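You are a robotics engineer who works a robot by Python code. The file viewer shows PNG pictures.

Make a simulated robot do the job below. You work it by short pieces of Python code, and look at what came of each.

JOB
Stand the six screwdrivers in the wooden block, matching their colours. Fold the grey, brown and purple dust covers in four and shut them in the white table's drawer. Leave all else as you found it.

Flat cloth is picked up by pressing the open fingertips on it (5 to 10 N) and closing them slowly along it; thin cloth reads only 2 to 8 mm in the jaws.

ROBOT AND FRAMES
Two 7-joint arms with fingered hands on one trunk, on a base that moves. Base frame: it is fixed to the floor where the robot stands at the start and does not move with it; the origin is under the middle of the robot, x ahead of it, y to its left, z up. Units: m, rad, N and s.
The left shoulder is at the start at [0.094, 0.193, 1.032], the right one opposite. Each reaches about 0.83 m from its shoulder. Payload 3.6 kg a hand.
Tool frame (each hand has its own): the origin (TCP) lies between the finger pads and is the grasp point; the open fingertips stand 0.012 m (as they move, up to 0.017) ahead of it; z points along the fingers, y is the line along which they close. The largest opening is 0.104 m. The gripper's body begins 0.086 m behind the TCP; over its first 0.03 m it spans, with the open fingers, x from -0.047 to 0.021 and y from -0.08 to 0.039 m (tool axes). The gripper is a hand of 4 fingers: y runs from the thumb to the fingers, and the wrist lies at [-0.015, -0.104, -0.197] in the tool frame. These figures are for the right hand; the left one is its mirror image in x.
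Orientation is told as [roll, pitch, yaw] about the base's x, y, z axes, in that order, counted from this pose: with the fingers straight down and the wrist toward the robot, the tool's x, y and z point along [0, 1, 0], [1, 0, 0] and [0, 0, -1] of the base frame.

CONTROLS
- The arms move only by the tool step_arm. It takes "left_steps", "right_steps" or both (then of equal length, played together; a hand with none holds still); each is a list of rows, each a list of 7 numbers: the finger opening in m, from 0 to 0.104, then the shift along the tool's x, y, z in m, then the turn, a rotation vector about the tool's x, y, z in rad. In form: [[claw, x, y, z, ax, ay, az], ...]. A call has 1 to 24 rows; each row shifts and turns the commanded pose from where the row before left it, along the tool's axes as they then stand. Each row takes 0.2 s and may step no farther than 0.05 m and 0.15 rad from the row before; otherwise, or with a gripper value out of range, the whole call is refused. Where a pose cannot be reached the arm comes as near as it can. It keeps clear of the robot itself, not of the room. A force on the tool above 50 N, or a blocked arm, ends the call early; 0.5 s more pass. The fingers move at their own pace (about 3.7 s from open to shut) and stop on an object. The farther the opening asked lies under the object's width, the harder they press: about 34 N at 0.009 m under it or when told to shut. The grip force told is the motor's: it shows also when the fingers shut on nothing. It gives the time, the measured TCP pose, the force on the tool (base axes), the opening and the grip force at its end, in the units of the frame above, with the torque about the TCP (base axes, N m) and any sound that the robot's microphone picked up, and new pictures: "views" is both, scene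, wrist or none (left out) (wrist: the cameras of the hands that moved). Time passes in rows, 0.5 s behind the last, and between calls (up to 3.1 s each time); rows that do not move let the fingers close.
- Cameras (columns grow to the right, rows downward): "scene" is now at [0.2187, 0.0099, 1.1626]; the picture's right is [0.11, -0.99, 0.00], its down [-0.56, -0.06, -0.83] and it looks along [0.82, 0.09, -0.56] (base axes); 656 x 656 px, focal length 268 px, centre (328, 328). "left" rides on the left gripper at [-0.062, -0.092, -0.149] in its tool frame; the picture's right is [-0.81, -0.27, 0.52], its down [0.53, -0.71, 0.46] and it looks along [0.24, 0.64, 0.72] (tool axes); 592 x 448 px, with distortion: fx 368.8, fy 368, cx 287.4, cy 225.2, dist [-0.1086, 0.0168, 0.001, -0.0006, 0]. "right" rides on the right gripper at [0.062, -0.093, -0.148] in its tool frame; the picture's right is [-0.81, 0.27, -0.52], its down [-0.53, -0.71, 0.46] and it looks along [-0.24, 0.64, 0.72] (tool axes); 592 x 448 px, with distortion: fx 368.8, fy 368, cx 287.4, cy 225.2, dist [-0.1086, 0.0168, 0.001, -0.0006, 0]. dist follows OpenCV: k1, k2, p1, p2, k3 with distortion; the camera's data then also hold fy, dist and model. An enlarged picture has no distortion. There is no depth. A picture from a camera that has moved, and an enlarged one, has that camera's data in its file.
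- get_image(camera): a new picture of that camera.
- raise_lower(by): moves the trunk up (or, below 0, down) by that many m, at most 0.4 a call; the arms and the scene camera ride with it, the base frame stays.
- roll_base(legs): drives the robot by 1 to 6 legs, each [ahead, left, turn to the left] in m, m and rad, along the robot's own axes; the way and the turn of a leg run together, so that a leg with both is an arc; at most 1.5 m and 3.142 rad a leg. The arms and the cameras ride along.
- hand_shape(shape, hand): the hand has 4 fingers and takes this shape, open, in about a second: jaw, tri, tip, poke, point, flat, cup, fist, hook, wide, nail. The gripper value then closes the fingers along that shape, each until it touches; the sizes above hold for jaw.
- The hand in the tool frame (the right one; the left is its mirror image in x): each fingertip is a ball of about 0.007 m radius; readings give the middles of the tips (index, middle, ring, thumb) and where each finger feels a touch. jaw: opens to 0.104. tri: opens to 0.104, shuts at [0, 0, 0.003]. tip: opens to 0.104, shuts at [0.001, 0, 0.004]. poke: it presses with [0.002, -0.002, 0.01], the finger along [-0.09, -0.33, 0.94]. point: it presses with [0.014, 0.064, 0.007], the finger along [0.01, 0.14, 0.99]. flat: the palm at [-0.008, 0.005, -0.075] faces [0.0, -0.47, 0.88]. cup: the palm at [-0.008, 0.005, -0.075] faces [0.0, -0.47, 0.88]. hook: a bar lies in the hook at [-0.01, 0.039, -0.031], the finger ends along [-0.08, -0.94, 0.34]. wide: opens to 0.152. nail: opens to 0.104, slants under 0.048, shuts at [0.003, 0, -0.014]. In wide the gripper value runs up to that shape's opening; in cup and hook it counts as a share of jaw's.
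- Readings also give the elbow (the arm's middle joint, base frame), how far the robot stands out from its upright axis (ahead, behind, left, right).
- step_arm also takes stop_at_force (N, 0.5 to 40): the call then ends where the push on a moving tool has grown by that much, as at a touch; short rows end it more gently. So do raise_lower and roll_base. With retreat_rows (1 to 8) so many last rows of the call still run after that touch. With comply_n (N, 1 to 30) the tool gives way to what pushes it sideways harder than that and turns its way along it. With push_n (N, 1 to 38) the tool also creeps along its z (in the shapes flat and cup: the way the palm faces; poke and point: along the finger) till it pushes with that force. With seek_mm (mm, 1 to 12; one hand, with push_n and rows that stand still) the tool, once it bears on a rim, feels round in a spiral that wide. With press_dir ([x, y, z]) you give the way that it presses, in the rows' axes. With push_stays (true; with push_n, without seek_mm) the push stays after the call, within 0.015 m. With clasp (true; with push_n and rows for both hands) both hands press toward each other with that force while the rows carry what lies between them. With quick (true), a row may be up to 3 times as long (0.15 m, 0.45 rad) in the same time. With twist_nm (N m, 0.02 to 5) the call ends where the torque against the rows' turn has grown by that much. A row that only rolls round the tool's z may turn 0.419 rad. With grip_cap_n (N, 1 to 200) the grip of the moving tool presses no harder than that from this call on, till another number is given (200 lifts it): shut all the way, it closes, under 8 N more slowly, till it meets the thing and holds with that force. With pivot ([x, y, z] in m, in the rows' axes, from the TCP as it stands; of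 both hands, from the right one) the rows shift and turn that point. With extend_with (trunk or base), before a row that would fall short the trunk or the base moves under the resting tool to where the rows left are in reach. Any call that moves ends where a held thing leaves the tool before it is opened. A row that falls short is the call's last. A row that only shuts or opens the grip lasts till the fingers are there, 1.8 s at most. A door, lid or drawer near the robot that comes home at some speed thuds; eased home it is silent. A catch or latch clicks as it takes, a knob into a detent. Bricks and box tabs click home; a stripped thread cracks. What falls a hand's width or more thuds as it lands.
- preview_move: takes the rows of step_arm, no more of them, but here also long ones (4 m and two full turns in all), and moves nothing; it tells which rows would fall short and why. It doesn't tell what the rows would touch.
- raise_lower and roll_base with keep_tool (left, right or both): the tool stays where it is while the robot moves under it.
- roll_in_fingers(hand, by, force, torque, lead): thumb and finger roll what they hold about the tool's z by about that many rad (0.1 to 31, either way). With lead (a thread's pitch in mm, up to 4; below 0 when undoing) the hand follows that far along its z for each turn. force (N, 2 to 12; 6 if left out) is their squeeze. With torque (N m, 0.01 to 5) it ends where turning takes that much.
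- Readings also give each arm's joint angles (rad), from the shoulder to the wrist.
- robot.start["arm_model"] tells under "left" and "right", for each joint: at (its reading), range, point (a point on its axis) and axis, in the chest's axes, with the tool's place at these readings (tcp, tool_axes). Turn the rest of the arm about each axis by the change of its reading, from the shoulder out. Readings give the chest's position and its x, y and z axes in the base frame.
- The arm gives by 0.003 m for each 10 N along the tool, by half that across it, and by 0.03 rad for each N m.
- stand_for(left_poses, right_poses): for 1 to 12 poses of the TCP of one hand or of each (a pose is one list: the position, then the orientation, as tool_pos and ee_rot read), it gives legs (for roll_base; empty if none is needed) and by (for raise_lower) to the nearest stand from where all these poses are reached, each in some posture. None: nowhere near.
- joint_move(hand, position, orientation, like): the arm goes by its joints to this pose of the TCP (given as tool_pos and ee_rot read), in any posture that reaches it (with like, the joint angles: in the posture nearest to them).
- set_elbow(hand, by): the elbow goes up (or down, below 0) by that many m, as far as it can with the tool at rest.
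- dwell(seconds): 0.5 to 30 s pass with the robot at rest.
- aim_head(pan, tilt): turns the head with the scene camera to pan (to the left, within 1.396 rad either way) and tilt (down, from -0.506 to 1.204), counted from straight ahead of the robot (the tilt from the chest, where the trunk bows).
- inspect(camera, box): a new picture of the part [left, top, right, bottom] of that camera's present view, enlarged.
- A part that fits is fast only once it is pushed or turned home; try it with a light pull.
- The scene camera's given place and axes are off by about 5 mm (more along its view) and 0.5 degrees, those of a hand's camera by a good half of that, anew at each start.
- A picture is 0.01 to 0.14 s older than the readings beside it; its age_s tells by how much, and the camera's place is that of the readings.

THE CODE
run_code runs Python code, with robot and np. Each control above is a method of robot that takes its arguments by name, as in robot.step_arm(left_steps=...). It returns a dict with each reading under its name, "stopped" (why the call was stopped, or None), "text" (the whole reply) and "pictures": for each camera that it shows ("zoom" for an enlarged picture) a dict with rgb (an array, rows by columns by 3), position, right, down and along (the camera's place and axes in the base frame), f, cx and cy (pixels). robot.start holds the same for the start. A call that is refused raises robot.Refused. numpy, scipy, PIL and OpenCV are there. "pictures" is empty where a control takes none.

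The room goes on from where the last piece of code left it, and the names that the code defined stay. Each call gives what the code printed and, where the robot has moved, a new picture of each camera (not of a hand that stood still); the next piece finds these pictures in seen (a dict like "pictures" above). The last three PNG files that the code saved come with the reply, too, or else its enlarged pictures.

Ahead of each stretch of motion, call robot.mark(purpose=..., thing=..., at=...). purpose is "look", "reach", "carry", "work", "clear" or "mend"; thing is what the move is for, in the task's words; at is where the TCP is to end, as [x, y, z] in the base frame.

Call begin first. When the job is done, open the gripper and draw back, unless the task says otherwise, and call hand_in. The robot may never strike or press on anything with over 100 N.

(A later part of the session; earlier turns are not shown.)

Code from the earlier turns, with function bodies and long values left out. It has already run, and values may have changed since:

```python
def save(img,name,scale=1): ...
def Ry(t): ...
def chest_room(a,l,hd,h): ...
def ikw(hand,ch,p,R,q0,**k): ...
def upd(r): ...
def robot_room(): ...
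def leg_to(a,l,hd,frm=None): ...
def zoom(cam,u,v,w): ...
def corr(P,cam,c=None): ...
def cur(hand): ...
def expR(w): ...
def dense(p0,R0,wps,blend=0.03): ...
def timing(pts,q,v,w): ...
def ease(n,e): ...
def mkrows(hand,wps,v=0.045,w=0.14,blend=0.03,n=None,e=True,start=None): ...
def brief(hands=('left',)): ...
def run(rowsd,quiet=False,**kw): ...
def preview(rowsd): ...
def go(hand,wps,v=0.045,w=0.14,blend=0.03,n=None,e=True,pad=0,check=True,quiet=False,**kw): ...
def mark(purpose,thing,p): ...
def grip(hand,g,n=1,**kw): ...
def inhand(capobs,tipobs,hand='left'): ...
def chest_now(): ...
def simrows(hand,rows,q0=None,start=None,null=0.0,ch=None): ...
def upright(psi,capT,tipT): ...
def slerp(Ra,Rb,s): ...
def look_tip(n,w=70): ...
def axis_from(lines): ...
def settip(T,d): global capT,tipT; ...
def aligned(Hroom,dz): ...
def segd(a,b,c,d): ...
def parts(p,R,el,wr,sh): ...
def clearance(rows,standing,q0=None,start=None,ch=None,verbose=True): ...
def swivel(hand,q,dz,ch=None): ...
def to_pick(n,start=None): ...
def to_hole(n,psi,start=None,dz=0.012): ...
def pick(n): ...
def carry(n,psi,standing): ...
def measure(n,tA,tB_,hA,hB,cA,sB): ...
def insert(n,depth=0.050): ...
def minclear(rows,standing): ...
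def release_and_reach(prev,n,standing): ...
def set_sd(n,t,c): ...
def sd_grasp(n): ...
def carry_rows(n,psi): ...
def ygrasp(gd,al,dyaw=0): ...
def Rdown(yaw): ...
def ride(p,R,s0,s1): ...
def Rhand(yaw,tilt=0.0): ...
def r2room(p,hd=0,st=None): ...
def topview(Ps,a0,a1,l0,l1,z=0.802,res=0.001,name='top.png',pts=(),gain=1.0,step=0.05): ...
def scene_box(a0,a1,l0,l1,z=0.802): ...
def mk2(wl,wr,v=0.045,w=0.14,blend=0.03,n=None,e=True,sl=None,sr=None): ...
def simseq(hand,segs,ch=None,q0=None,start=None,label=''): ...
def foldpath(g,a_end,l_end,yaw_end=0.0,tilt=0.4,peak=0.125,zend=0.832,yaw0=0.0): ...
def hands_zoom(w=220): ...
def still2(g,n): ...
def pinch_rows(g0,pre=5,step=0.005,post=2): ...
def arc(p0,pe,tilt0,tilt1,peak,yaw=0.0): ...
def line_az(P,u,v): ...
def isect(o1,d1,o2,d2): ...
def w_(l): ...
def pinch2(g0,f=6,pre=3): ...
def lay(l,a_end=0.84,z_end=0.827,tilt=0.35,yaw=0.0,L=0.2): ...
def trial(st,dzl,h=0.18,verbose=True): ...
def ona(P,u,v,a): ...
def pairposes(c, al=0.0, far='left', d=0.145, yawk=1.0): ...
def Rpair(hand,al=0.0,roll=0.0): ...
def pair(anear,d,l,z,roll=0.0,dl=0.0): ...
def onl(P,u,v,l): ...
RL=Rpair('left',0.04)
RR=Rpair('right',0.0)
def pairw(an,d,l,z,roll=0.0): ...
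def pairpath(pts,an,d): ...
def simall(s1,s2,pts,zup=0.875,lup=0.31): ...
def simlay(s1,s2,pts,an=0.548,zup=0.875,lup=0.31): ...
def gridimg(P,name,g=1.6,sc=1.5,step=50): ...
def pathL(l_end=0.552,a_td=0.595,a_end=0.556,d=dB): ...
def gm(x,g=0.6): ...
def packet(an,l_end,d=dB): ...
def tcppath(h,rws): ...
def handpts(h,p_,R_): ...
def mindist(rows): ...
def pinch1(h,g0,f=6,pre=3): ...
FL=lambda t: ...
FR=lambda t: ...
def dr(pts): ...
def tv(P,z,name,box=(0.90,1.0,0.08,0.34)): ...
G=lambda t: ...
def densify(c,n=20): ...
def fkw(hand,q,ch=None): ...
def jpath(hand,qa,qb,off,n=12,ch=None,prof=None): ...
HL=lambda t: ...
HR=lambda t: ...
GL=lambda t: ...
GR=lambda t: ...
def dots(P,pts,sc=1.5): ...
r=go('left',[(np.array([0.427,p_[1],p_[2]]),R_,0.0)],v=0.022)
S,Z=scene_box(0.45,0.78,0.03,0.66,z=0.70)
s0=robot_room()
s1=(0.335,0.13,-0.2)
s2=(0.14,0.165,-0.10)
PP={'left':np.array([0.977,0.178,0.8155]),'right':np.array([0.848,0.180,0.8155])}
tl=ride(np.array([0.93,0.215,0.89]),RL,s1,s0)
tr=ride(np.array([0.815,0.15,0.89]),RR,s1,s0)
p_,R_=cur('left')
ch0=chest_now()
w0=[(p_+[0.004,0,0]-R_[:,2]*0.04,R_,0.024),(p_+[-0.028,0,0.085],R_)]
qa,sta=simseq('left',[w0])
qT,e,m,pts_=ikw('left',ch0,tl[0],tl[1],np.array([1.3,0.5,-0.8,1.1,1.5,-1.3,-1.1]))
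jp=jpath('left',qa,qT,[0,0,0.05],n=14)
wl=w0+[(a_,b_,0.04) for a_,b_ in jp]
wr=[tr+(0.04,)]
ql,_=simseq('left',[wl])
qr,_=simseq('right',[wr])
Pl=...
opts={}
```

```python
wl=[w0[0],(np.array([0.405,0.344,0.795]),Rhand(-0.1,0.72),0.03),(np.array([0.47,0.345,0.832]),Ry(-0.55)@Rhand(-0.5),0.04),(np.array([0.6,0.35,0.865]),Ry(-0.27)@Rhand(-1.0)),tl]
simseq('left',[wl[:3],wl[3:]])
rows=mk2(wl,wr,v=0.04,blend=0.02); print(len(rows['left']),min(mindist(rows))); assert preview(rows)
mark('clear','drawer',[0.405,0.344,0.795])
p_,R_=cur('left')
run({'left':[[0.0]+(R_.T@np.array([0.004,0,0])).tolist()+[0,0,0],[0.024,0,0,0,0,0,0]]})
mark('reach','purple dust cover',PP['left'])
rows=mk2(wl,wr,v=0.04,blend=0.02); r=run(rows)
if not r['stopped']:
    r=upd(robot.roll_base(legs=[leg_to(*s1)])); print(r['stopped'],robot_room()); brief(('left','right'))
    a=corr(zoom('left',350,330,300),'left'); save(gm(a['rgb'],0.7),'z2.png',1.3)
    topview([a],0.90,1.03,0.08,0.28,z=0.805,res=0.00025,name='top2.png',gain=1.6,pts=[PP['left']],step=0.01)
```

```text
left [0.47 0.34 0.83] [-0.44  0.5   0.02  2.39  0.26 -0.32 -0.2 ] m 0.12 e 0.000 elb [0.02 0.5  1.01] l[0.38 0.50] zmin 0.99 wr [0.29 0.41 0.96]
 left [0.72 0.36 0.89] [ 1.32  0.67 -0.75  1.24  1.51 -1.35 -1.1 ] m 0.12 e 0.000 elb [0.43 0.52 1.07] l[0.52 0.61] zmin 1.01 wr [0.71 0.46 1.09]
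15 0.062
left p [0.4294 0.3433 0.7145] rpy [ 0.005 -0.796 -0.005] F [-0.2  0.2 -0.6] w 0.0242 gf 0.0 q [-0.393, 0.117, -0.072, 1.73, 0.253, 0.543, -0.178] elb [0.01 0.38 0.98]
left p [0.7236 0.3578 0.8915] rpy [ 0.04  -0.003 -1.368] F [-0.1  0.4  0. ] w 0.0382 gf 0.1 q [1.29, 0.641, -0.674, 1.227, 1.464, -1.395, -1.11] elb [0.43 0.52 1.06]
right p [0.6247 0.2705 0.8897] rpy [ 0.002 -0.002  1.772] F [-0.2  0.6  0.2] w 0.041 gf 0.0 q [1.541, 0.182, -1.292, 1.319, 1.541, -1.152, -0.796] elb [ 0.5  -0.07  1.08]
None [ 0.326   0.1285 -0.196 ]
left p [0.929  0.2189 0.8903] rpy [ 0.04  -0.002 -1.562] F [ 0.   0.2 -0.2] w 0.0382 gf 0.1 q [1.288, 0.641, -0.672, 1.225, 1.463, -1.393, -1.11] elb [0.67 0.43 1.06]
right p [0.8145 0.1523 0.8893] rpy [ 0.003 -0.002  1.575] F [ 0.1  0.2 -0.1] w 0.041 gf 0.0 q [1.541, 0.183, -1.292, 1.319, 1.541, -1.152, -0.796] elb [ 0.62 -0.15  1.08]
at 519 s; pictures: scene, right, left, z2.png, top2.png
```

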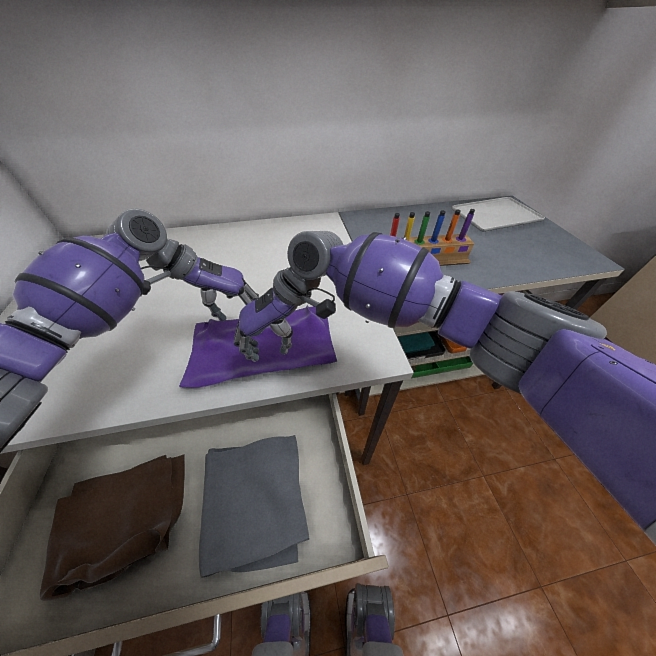

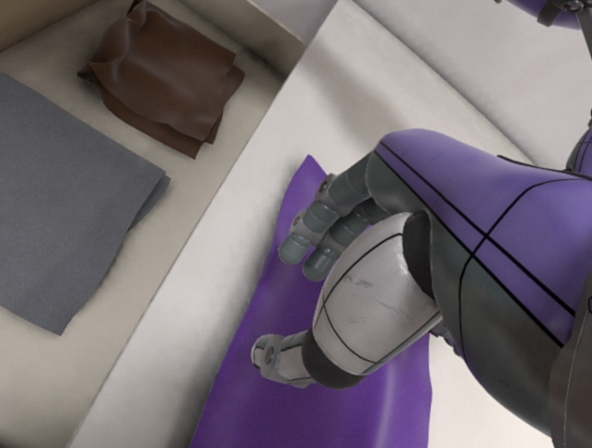

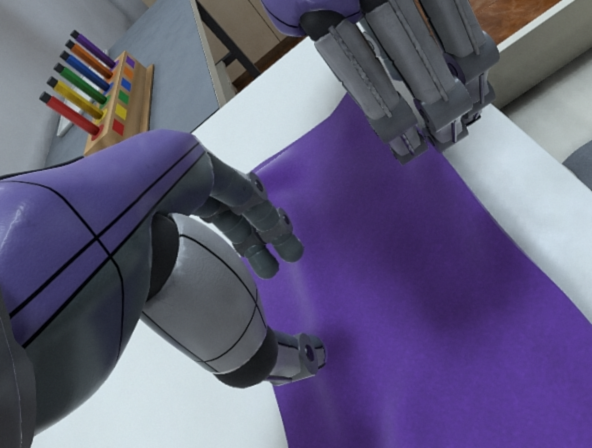

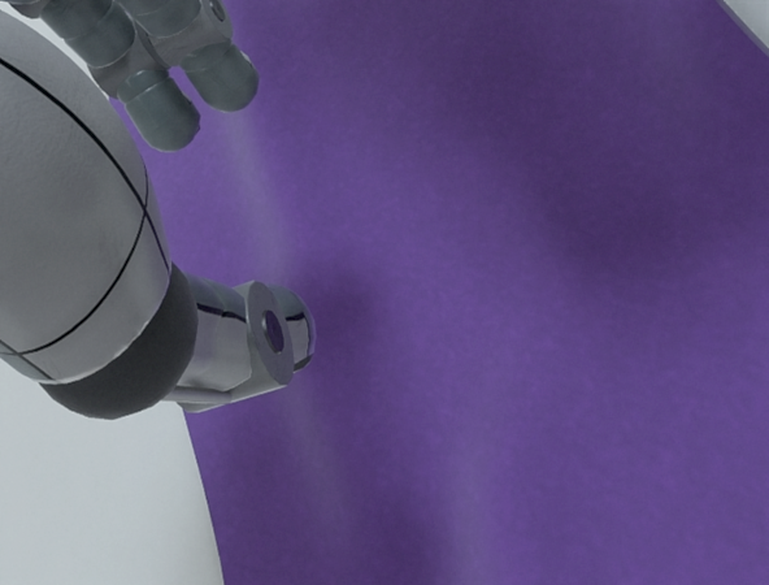

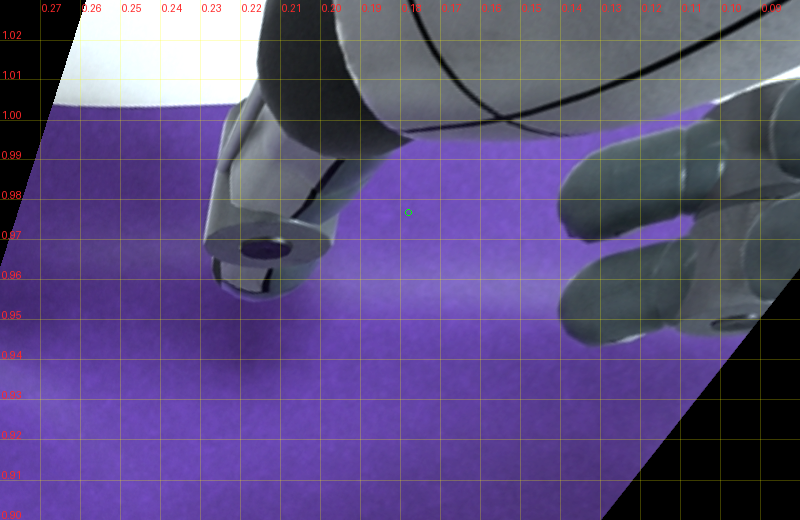

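```python
PP={'left':np.array([0.976,0.178,0.8155]),'right':np.array([0.847,0.180,0.8155])}
wl=[(PP['left']+[-0.005,0.005,0.04],RL,0.044),(PP['left']+[0,0,0.02],RL),(PP['left'],RL)]
wr=[(PP['right']+[-0.005,-0.005,0.04],RR,0.044),(PP['right']+[0,0,0.02],RR),(PP['right'],RR)]
rows=mk2(wl,wr,v=0.03); assert preview(rows); r=run(rows)
if not r['stopped']:
    mark('work','purple dust cover',[0.974,0.179,1.02])
    pinch2(0.044,f=8,pre=4)
    pl,_=cur('left'); pr,_=cur('right')
    r=run(mk2([(np.array([pl[0]-0.002,pl[1],0.865]),RL,0.0)],[(np.array([pr[0]+0.002,pr[1],0.865]),RR,0.0)],v=0.02))
a=zoom('left',330,330,300); b=zoom('right',450,370,260); save(np.hstack([gm(a['rgb'])[:446],gm(b['rgb'])[:446]]),'hands.png',1.2)
save(gm(zoom('scene',260,345,170)['rgb'][100:560],0.7),'z1.png',1.6)
```

```text
left p [0.9756 0.1778 0.8162] rpy [ 0.038 -0.003 -1.57 ] F [ 0.1  0.4 -0.1] w 0.0425 gf 0.1 q [1.44, 0.328, -0.712, 0.569, 1.408, -1.279, -1.466] elb [0.7  0.34 1.07]
right p [0.8468 0.1801 0.8154] rpy [ 0.002 -0.002  1.575] F [-0.2  0.1  0.2] w 0.0433 gf 0.1 q [1.487, -0.037, -1.33, 0.871, 1.59, -1.063, -1.075] elb [ 0.63 -0.08  1.07]
left p [0.9767 0.1771 0.814 ] rpy [ 0.044 -0.007 -1.571] F [ 0.4 -0.4  7.6] w 0.0 gf 33.9 q [1.449, 0.314, -0.709, 0.529, 1.41, -1.271, -1.492] elb [0.71 0.33 1.07]
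right p [0.8474 0.1809 0.8142] rpy [-0.002 -0.002  1.574] F [0.3 0.1 9.2] w 0.0 gf 34.2 q [1.485, -0.045, -1.325, 0.853, 1.587, -1.061, -1.086] elb [ 0.63 -0.08  1.07]
None None 524.4
left p [0.9735 0.1786 0.86  ] rpy [ 0.037  0.007 -1.572] F [-0.3  0.1 -0.2] w 0.0 gf 34.0 q [1.436, 0.4, -0.705, 0.778, 1.386, -1.354, -1.307] elb [0.7  0.36 1.08]
right p [0.8477 0.1802 0.8601] rpy [0.    0.    1.568] F [0.1 0.9 0. ] w 0.0 gf 33.6 q [1.541, 0.007, -1.302, 1.002, 1.567, -1.115, -0.953] elb [ 0.63 -0.1   1.08]
at 526 s; pictures: scene, right, left, hands.png, z1.png
```

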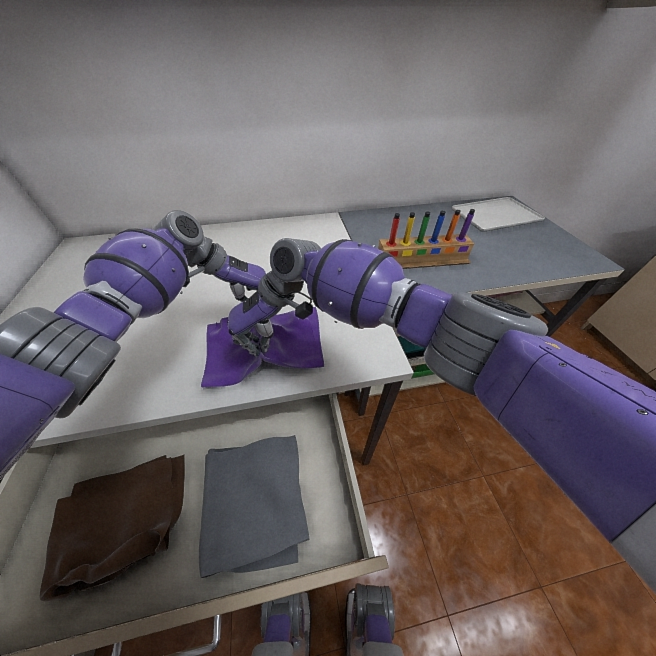

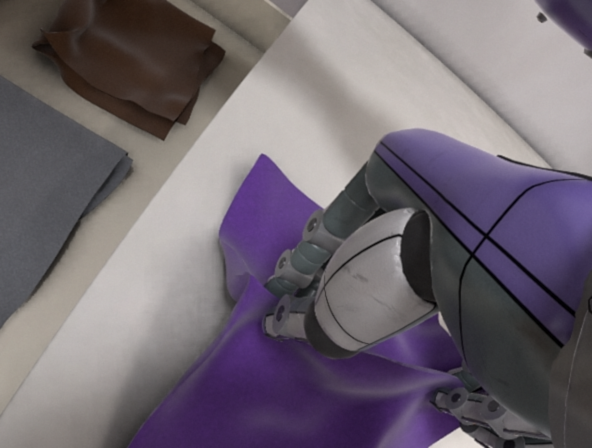

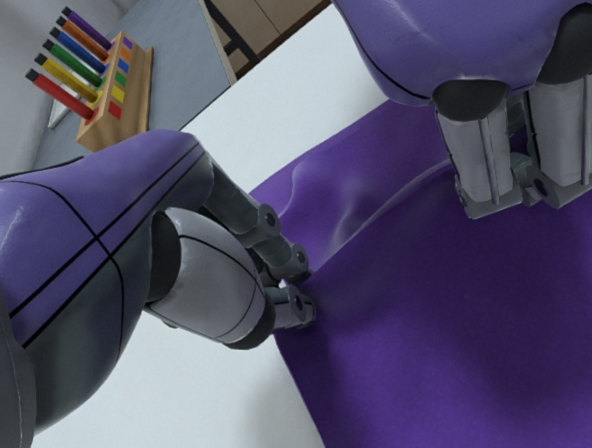

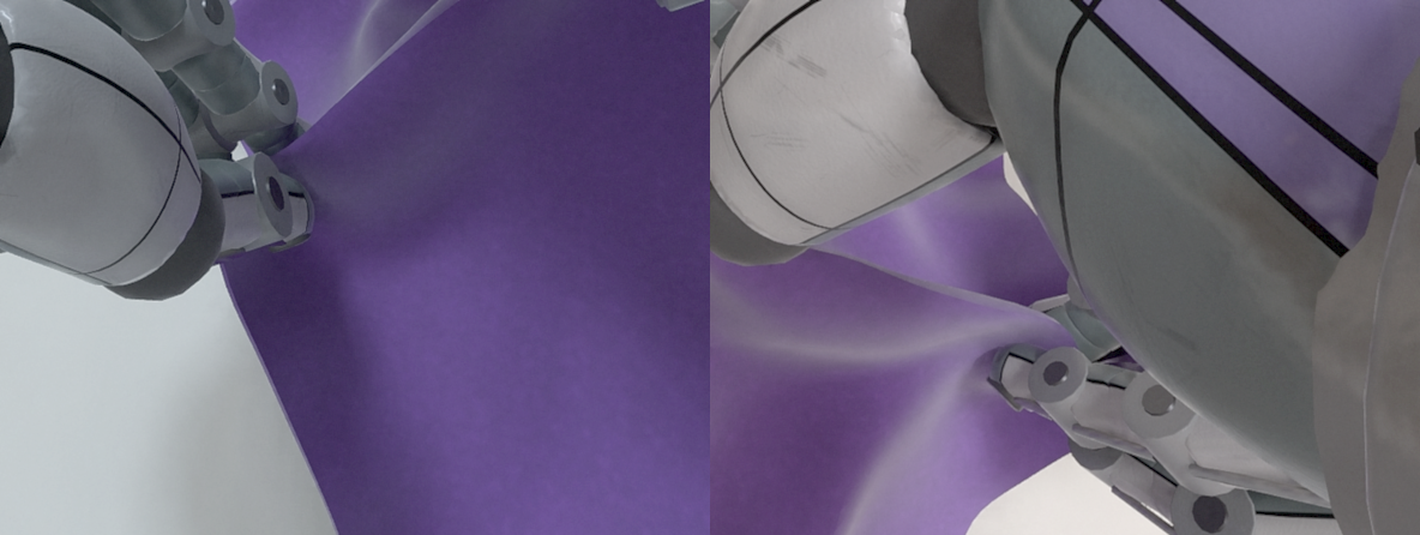

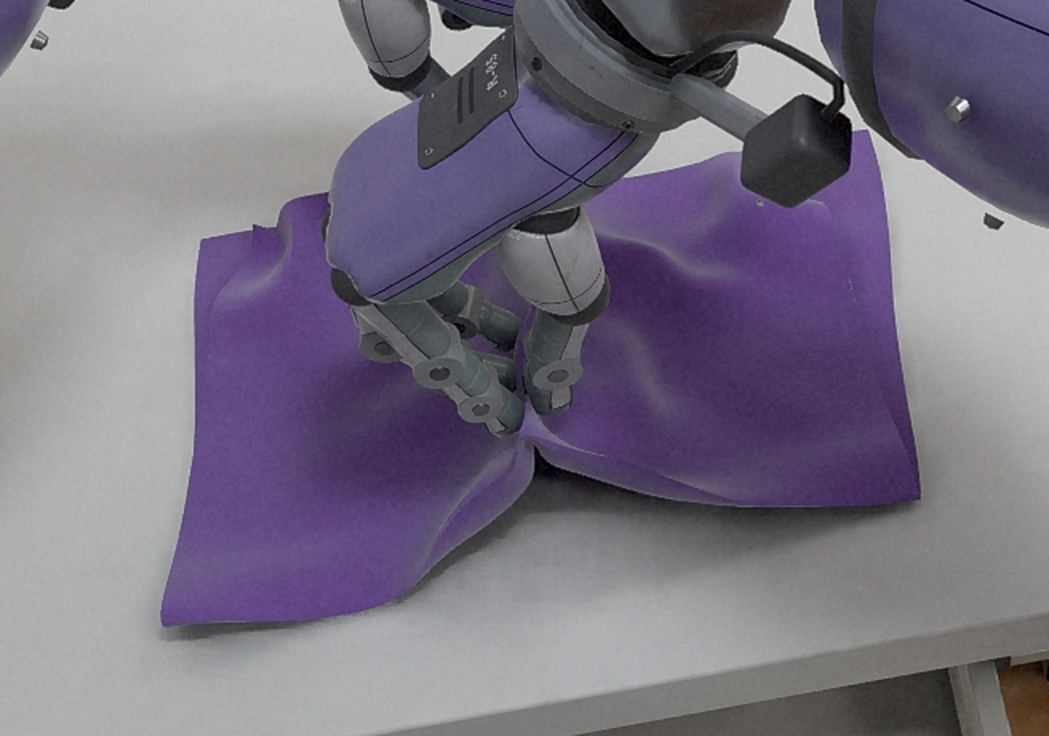

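```python
pl,_=cur('left'); pr,_=cur('right')
rows=mk2([(np.array([pl[0],0.179,1.01]),RL,0.0)],[(np.array([pr[0],0.179,1.01]),RR,0.0)],v=0.025); assert preview(rows); r=run(rows)
Zs=corr(zoom('scene',270,330,170),'scene'); gridimg(Zs,'z1.png',1.6)
```

```text
left p [0.9734 0.1782 1.0097] rpy [ 0.037 -0.002 -1.571] F [-0.2  0.5 -0.2] w 0.0 gf 33.7 q [1.607, 0.464, -0.654, 0.984, 1.407, -1.588, -1.058] elb [0.72 0.38 1.13]
right p [0.8484 0.1791 1.01  ] rpy [0.    0.    1.568] F [0.1 0.6 0.1] w 0.0 gf 34.0 q [1.765, 0.047, -1.203, 1.166, 1.642, -1.309, -0.737] elb [ 0.65 -0.12  1.15]
at 528 s; pictures: scene, right, left, z1.png
```

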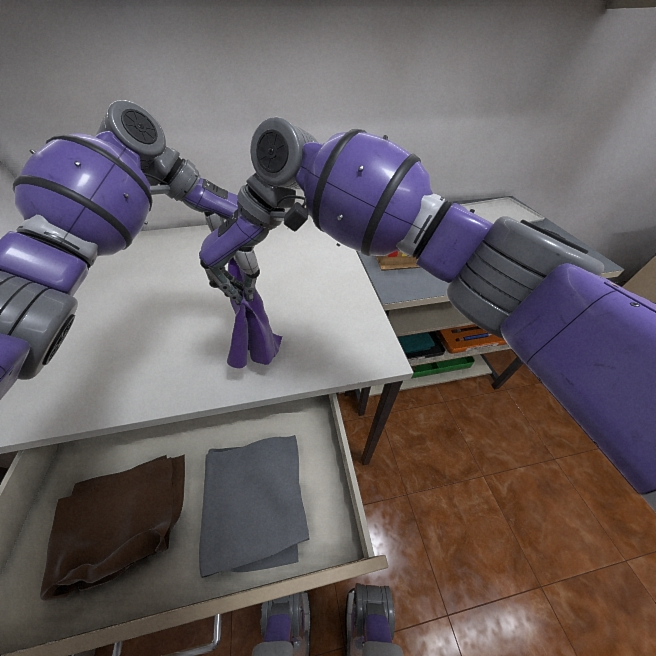

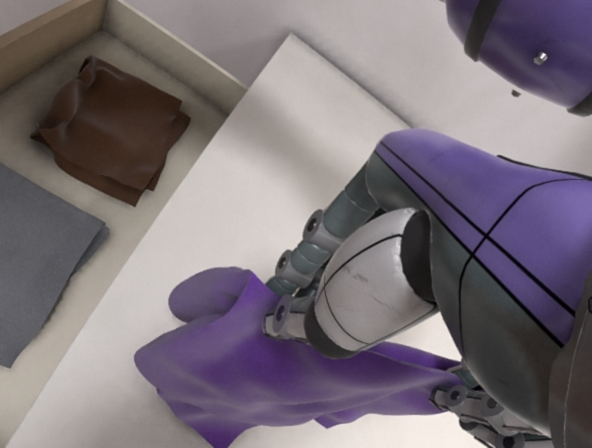

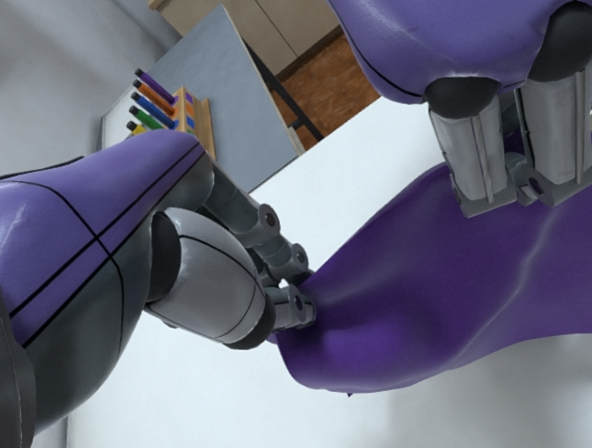

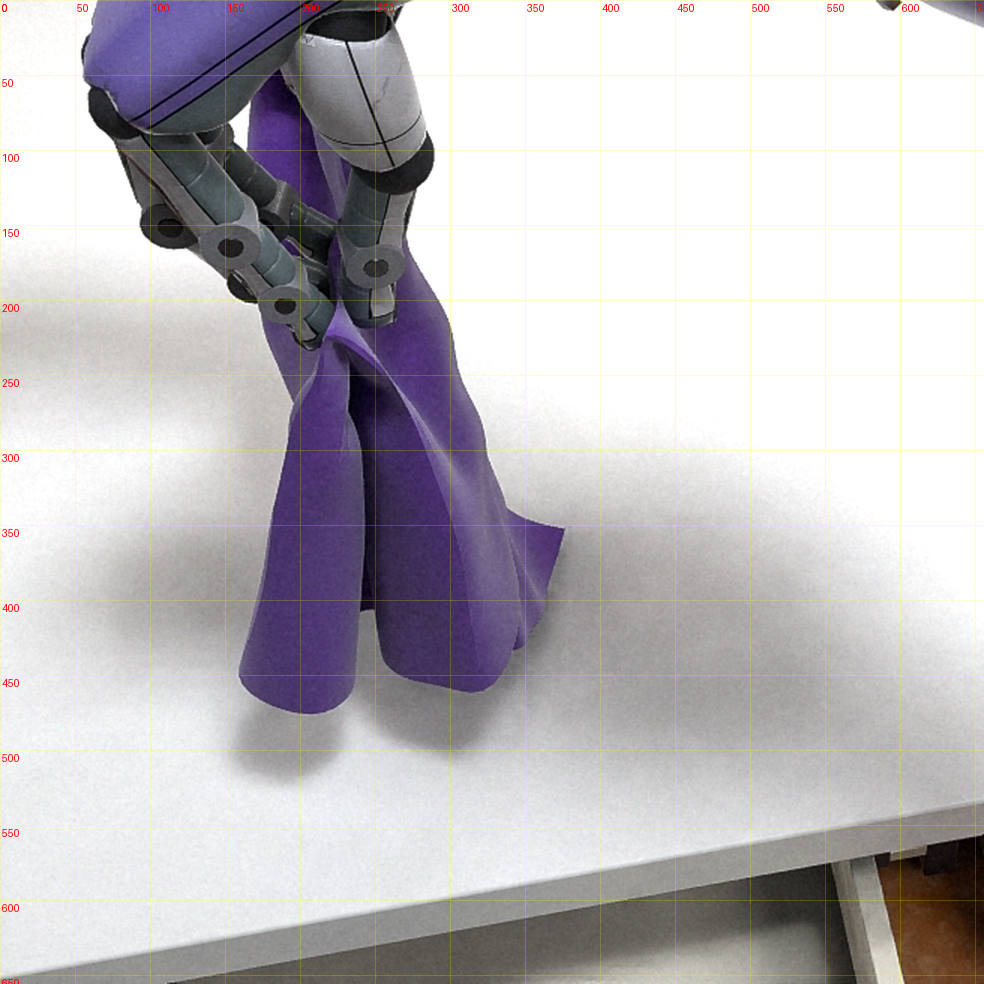

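```python
import inspect as _i
print(s2, Pl)
print(robot_room(), cur('left'), cur('right'))
P=robot.get_image(camera='scene')['pictures']['scene']
from PIL import Image
Image.fromarray(P['rgb']).resize((1312,1312),Image.LANCZOS).save('now.png')
```

```text
(0.14, 0.165, -0.1) [(0.56, 0.36, 0.97, 0), (0.552, 0.365, 0.925, 0), (0.55, 0.335, 0.895, 0.02), (0.55, 0.29, 0.865, 0.05), (0.55, 0.225, 0.805, 0.12), (0.55, 0.172, 0.758, 0.19), (0.55, 0.145, 0.742, 0.21)]
[ 0.3264  0.1284 -0.196 ] (array([0.9734, 0.1782, 1.0097]), array([[ 0.9993, -0.0002,  0.037 ],
       [-0.0001, -1.    , -0.002 ],
       [ 0.037 ,  0.002 , -0.9993]])) (array([0.8484, 0.1791, 1.01  ]), array([[-1.    ,  0.0028,  0.    ],
       [ 0.0028,  1.    ,  0.    ],
       [ 0.    ,  0.    , -1.    ]]))
at 530 s; pictures: now.png
```

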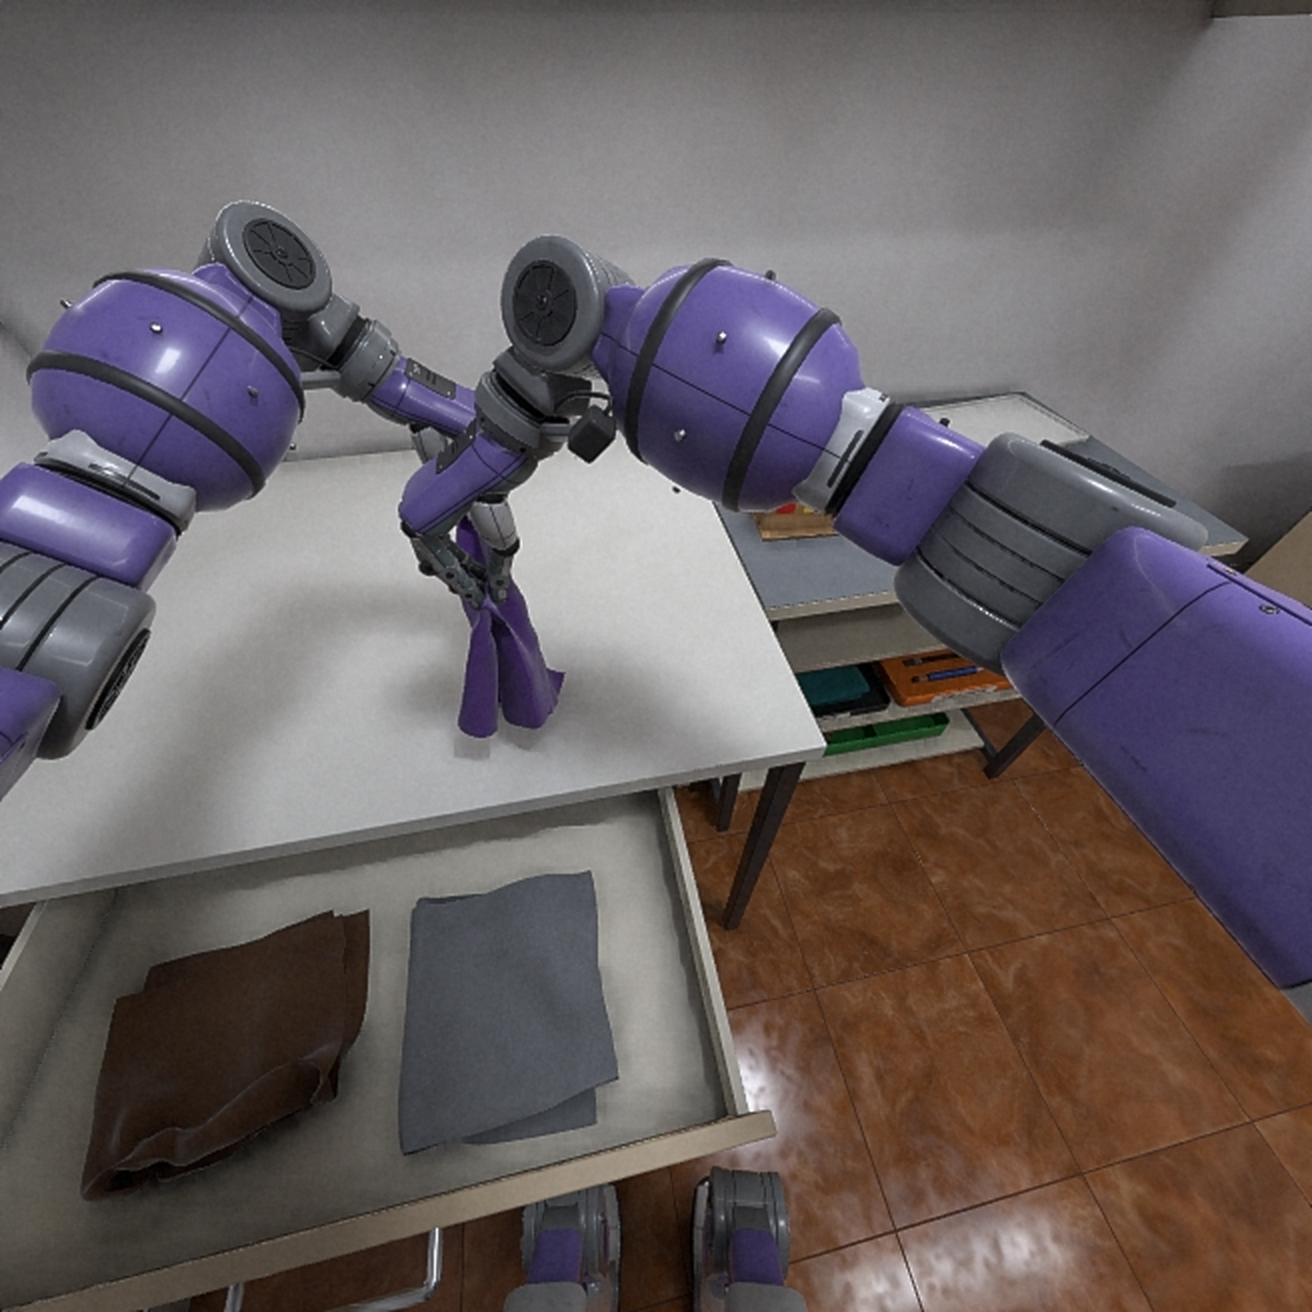

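```python
Z=corr(zoom('scene',255,315,140),'scene'); save(np.clip(Z['rgb']*1.4,0,255).astype(np.uint8),'z1.png')
a=robot.get_image(camera='left')['pictures']['left']; b=robot.get_image(camera='right')['pictures']['right']
save(np.hstack([a['rgb'],b['rgb']]),'hands.png')
```

```text
at 530 s; pictures: z1.png, hands.png
```

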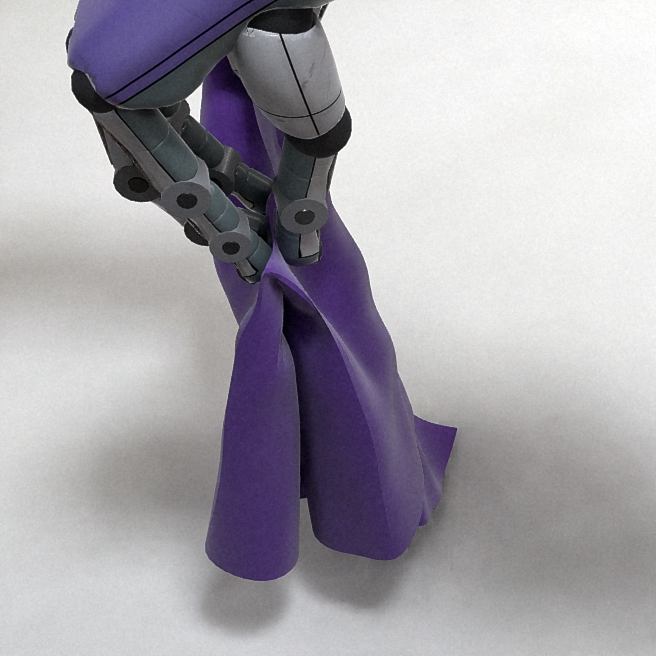

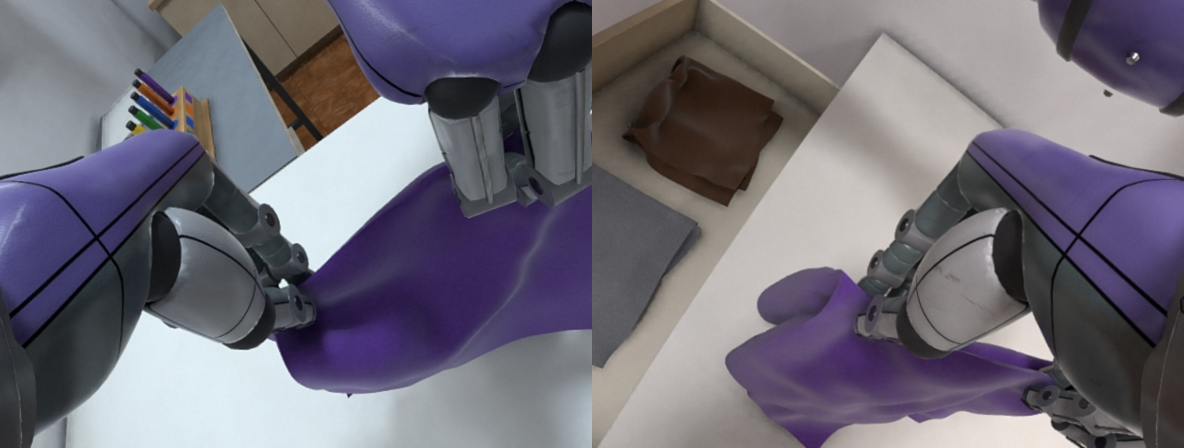

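```python
S,Z=scene_box(0.47,0.76,0.04,0.64,0.715)
topview([S,Z],0.44,0.80,0.0,0.68,z=0.712,res=0.0007,name='top.png',gain=1.4)
Pl2=[(0.55,0.118,0.965,0),(0.547,0.108,0.925,0),(0.546,0.128,0.898,-0.01),(0.546,0.172,0.882,-0.04),(0.546,0.226,0.854,-0.09),(0.546,0.274,0.81,-0.14),(0.546,0.306,0.766,-0.19),(0.546,0.32,0.746,-0.21)]
s0=robot_room()
for s in [(0.14,0.165,-0.10),(0.12,0.14,-0.10),(0.12,0.12,-0.15),(0.10,0.15,-0.196),(0.12,0.17,-0.196),(0.10,0.12,-0.10),(0.14,0.12,-0.05)]:
    ch=chest_room(*s,0.18); print(s)
    for h,k in (('left',0),('right',1)):
        st=ride(*cur(h),s0,s); print('  start',st[0].round(3),end=' ')
        W=[pairw(p[0],0.125,*p[1:])[k] for p in Pl2]
        simseq(h,[W[:2],W[2:]],ch=ch,start=st)
```

```text
(0.14, 0.165, -0.1)
  start [0.779 0.277 1.01 ]  left [0.67 0.11 0.92] [ 1.34  0.33 -0.8   1.45  1.24 -1.4  -0.7 ] m 0.43 e 0.000 elb [0.48 0.41 1.04] l[0.41 0.45] zmin 1.04 wr [0.68 0.21 1.12]
 left [0.67 0.32 0.75] [ 1.    0.58 -0.55  1.    1.64 -1.28 -1.64] m 0.64 e 0.000 elb [0.4  0.49 1.  ] l[0.42 0.50] zmin 1.00 wr [0.68 0.46 0.92]
  start [0.655 0.265 1.01 ]  right [0.55 0.11 0.92] [ 1.48  0.68 -1.21  1.92  1.54 -1.16 -0.58] m 0.53 e 0.000 elb [ 0.39 -0.23  1.09] l[-0.23 -0.07] zmin 1.09 wr [0.56 0.   1.12]
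 right [0.55 0.32 0.75] [ 1.35 -0.12 -1.53  1.12  1.13 -1.   -0.46] m 0.28 e 0.000 elb [0.43 0.01 1.03] l[-0.22 0.01] zmin 1.03 wr [0.56 0.26 0.96]
(0.12, 0.14, -0.1)
  start [0.759 0.252 1.01 ]  left [0.67 0.11 0.92] [ 1.36  0.35 -0.77  1.38  1.28 -1.41 -0.79] m 0.43 e 0.000 elb [0.46 0.39 1.05] l[0.39 0.42] zmin 1.05 wr [0.68 0.21 1.12]
 left [0.67 0.32 0.75] [ 1.1   0.54 -0.54  0.78  1.64 -1.35 -1.76] m 0.62 e 0.000 elb [0.4  0.45 1.01] l[0.40 0.47] zmin 1.01 wr [0.68 0.46 0.92]
  start [0.635 0.24  1.01 ]  right [0.55 0.11 0.92] [ 1.51  0.58 -1.23  1.82  1.53 -1.17 -0.57] m 0.53 e 0.000 elb [ 0.39 -0.23  1.09] l[-0.23 -0.10] zmin 1.09 wr [0.56 0.   1.12]
 right [0.55 0.32 0.75] [ 1.37 -0.25 -1.52  0.88  1.21 -0.98 -0.58] m 0.15 e 0.000 elb [0.41 0.02 1.04] l[-0.22 0.02] zmin 1.04 wr [0.56 0.26 0.96]
(0.12, 0.12, -0.15)
  start [0.764 0.199 1.01 ]  left [0.67 0.11 0.92] [ 1.31  0.46 -0.72  1.46  1.31 -1.42 -0.79] m 0.43 e 0.000 elb [0.46 0.39 1.04] l[0.39 0.39] zmin 1.04 wr [0.68 0.21 1.12]
 left [0.67 0.32 0.75] [ 1.05  0.62 -0.49  0.79  1.68 -1.36 -1.79] m 0.61 e 0.000 elb [0.4  0.44 1.01] l[0.40 0.46] zmin 1.01 wr [0.68 0.46 0.92]
  start [0.639 0.195 1.01 ]  right [0.55 0.11 0.92] [ 1.54  0.46 -1.26  1.76  1.51 -1.17 -0.56] m 0.51 e 0.000 elb [ 0.4  -0.23  1.09] l[-0.23 -0.13] zmin 1.09 wr [0.56 0.   1.12]
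 right [0.55 0.32 0.75] [ 1.37 -0.4  -1.53  0.66  1.26 -0.96 -0.69] m 0.00 e 0.017 elb [0.39 0.03 1.05] l[-0.22 0.03] zmin 1.05 wr [0.57 0.25 0.96]
(0.1, 0.15, -0.196)
  start [0.747 0.2   1.01 ]  left [0.67 0.11 0.92] [ 1.35  0.43 -0.73  1.36  1.29 -1.4  -0.79] m 0.44 e 0.000 elb [0.46 0.39 1.05] l[0.39 0.40] zmin 1.05 wr [0.68 0.21 1.12]
 left [0.67 0.32 0.75] [ 1.07  0.6  -0.49  0.76  1.67 -1.33 -1.77] m 0.63 e 0.000 elb [0.4  0.45 1.01] l[0.40 0.47] zmin 1.01 wr [0.68 0.46 0.92]
  start [0.622 0.201 1.01 ]  right [0.55 0.11 0.92] [ 1.55  0.43 -1.24  1.64  1.58 -1.21 -0.7 ] m 0.53 e 0.000 elb [ 0.37 -0.21  1.09] l[-0.21 -0.12] zmin 1.09 wr [0.56 0.   1.12]
 right [0.55 0.32 0.75] [ 1.38 -0.4  -1.51  0.58  1.31 -0.97 -0.82] m 0.00 e 0.028 elb [0.37 0.05 1.05] l[-0.19 0.05] zmin 1.05 wr [0.57 0.24 0.95]
(0.12, 0.17, -0.196)
  start [0.767 0.22  1.01 ]  left [0.67 0.11 0.92] [ 1.33  0.41 -0.75  1.44  1.26 -1.39 -0.71] m 0.43 e 0.000 elb [0.48 0.4  1.04] l[0.40 0.42] zmin 1.04 wr [0.68 0.21 1.12]
 left [0.67 0.32 0.75] [ 0.96  0.64 -0.49  0.97  1.68 -1.27 -1.65] m 0.65 e 0.000 elb [0.4  0.49 1.  ] l[0.42 0.50] zmin 1.00 wr [0.68 0.46 0.92]
  start [0.642 0.221 1.01 ]  right [0.55 0.11 0.92] [ 1.52  0.52 -1.23  1.75  1.58 -1.21 -0.68] m 0.52 e 0.000 elb [ 0.37 -0.21  1.09] l[-0.21 -0.10] zmin 1.09 wr [0.56 0.   1.12]
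 right [0.55 0.32 0.75] [ 1.37 -0.27 -1.54  0.89  1.23 -1.   -0.65] m 0.13 e 0.000 elb [0.4  0.03 1.04] l[-0.20 0.03] zmin 1.04 wr [0.56 0.26 0.96]
(0.1, 0.12, -0.1)
  start [0.739 0.232 1.01 ]  left [0.67 0.11 0.92] [ 1.39  0.36 -0.75  1.29  1.31 -1.43 -0.88] m 0.43 e 0.000 elb [0.45 0.37 1.06] l[0.37 0.40] zmin 1.06 wr [0.68 0.21 1.12]
 left [0.67 0.32 0.75] [ 1.26  0.47 -0.55  0.43  1.62 -1.41 -1.95] m 0.39 e 0.000 elb [0.42 0.41 1.04] l[0.38 0.44] zmin 1.02 wr [0.68 0.46 0.92]
  start [0.615 0.22  1.01 ]  right [0.55 0.11 0.92] [ 1.54  0.49 -1.24  1.71  1.53 -1.17 -0.59] m 0.52 e 0.000 elb [ 0.39 -0.23  1.09] l[-0.23 -0.12] zmin 1.09 wr [0.56 0.   1.12]
 right [0.55 0.32 0.75] [ 1.39 -0.4  -1.49  0.56  1.3  -0.95 -0.77] m 0.00 e 0.014 elb [0.38 0.05 1.05] l[-0.21 0.05] zmin 1.05 wr [0.57 0.25 0.96]
(0.14, 0.12, -0.05)
  start [0.773 0.263 1.01 ]  left [0.67 0.11 0.92] [ 1.34  0.36 -0.78  1.46  1.28 -1.43 -0.78] m 0.42 e 0.000 elb [0.46 0.39 1.04] l[0.39 0.42] zmin 1.04 wr [0.68 0.21 1.12]
 left [0.67 0.32 0.75] [ 1.08  0.55 -0.56  0.83  1.65 -1.36 -1.76] m 0.60 e 0.000 elb [0.4  0.45 1.01] l[0.40 0.47] zmin 1.01 wr [0.68 0.46 0.92]
  start [0.649 0.246 1.01 ]  right [0.55 0.11 0.92] [ 1.5   0.63 -1.25  1.93  1.47 -1.13 -0.45] m 0.54 e 0.000 elb [ 0.42 -0.25  1.09] l[-0.25 -0.11] zmin 1.09 wr [0.56 0.   1.12]
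 right [0.55 0.32 0.75] [ 1.36 -0.22 -1.54  0.98  1.14 -0.97 -0.45] m 0.19 e 0.000 elb [0.44 0.01 1.03] l[-0.23 0.01] zmin 1.03 wr [0.56 0.26 0.96]
at 530 s; pictures: top.png
```

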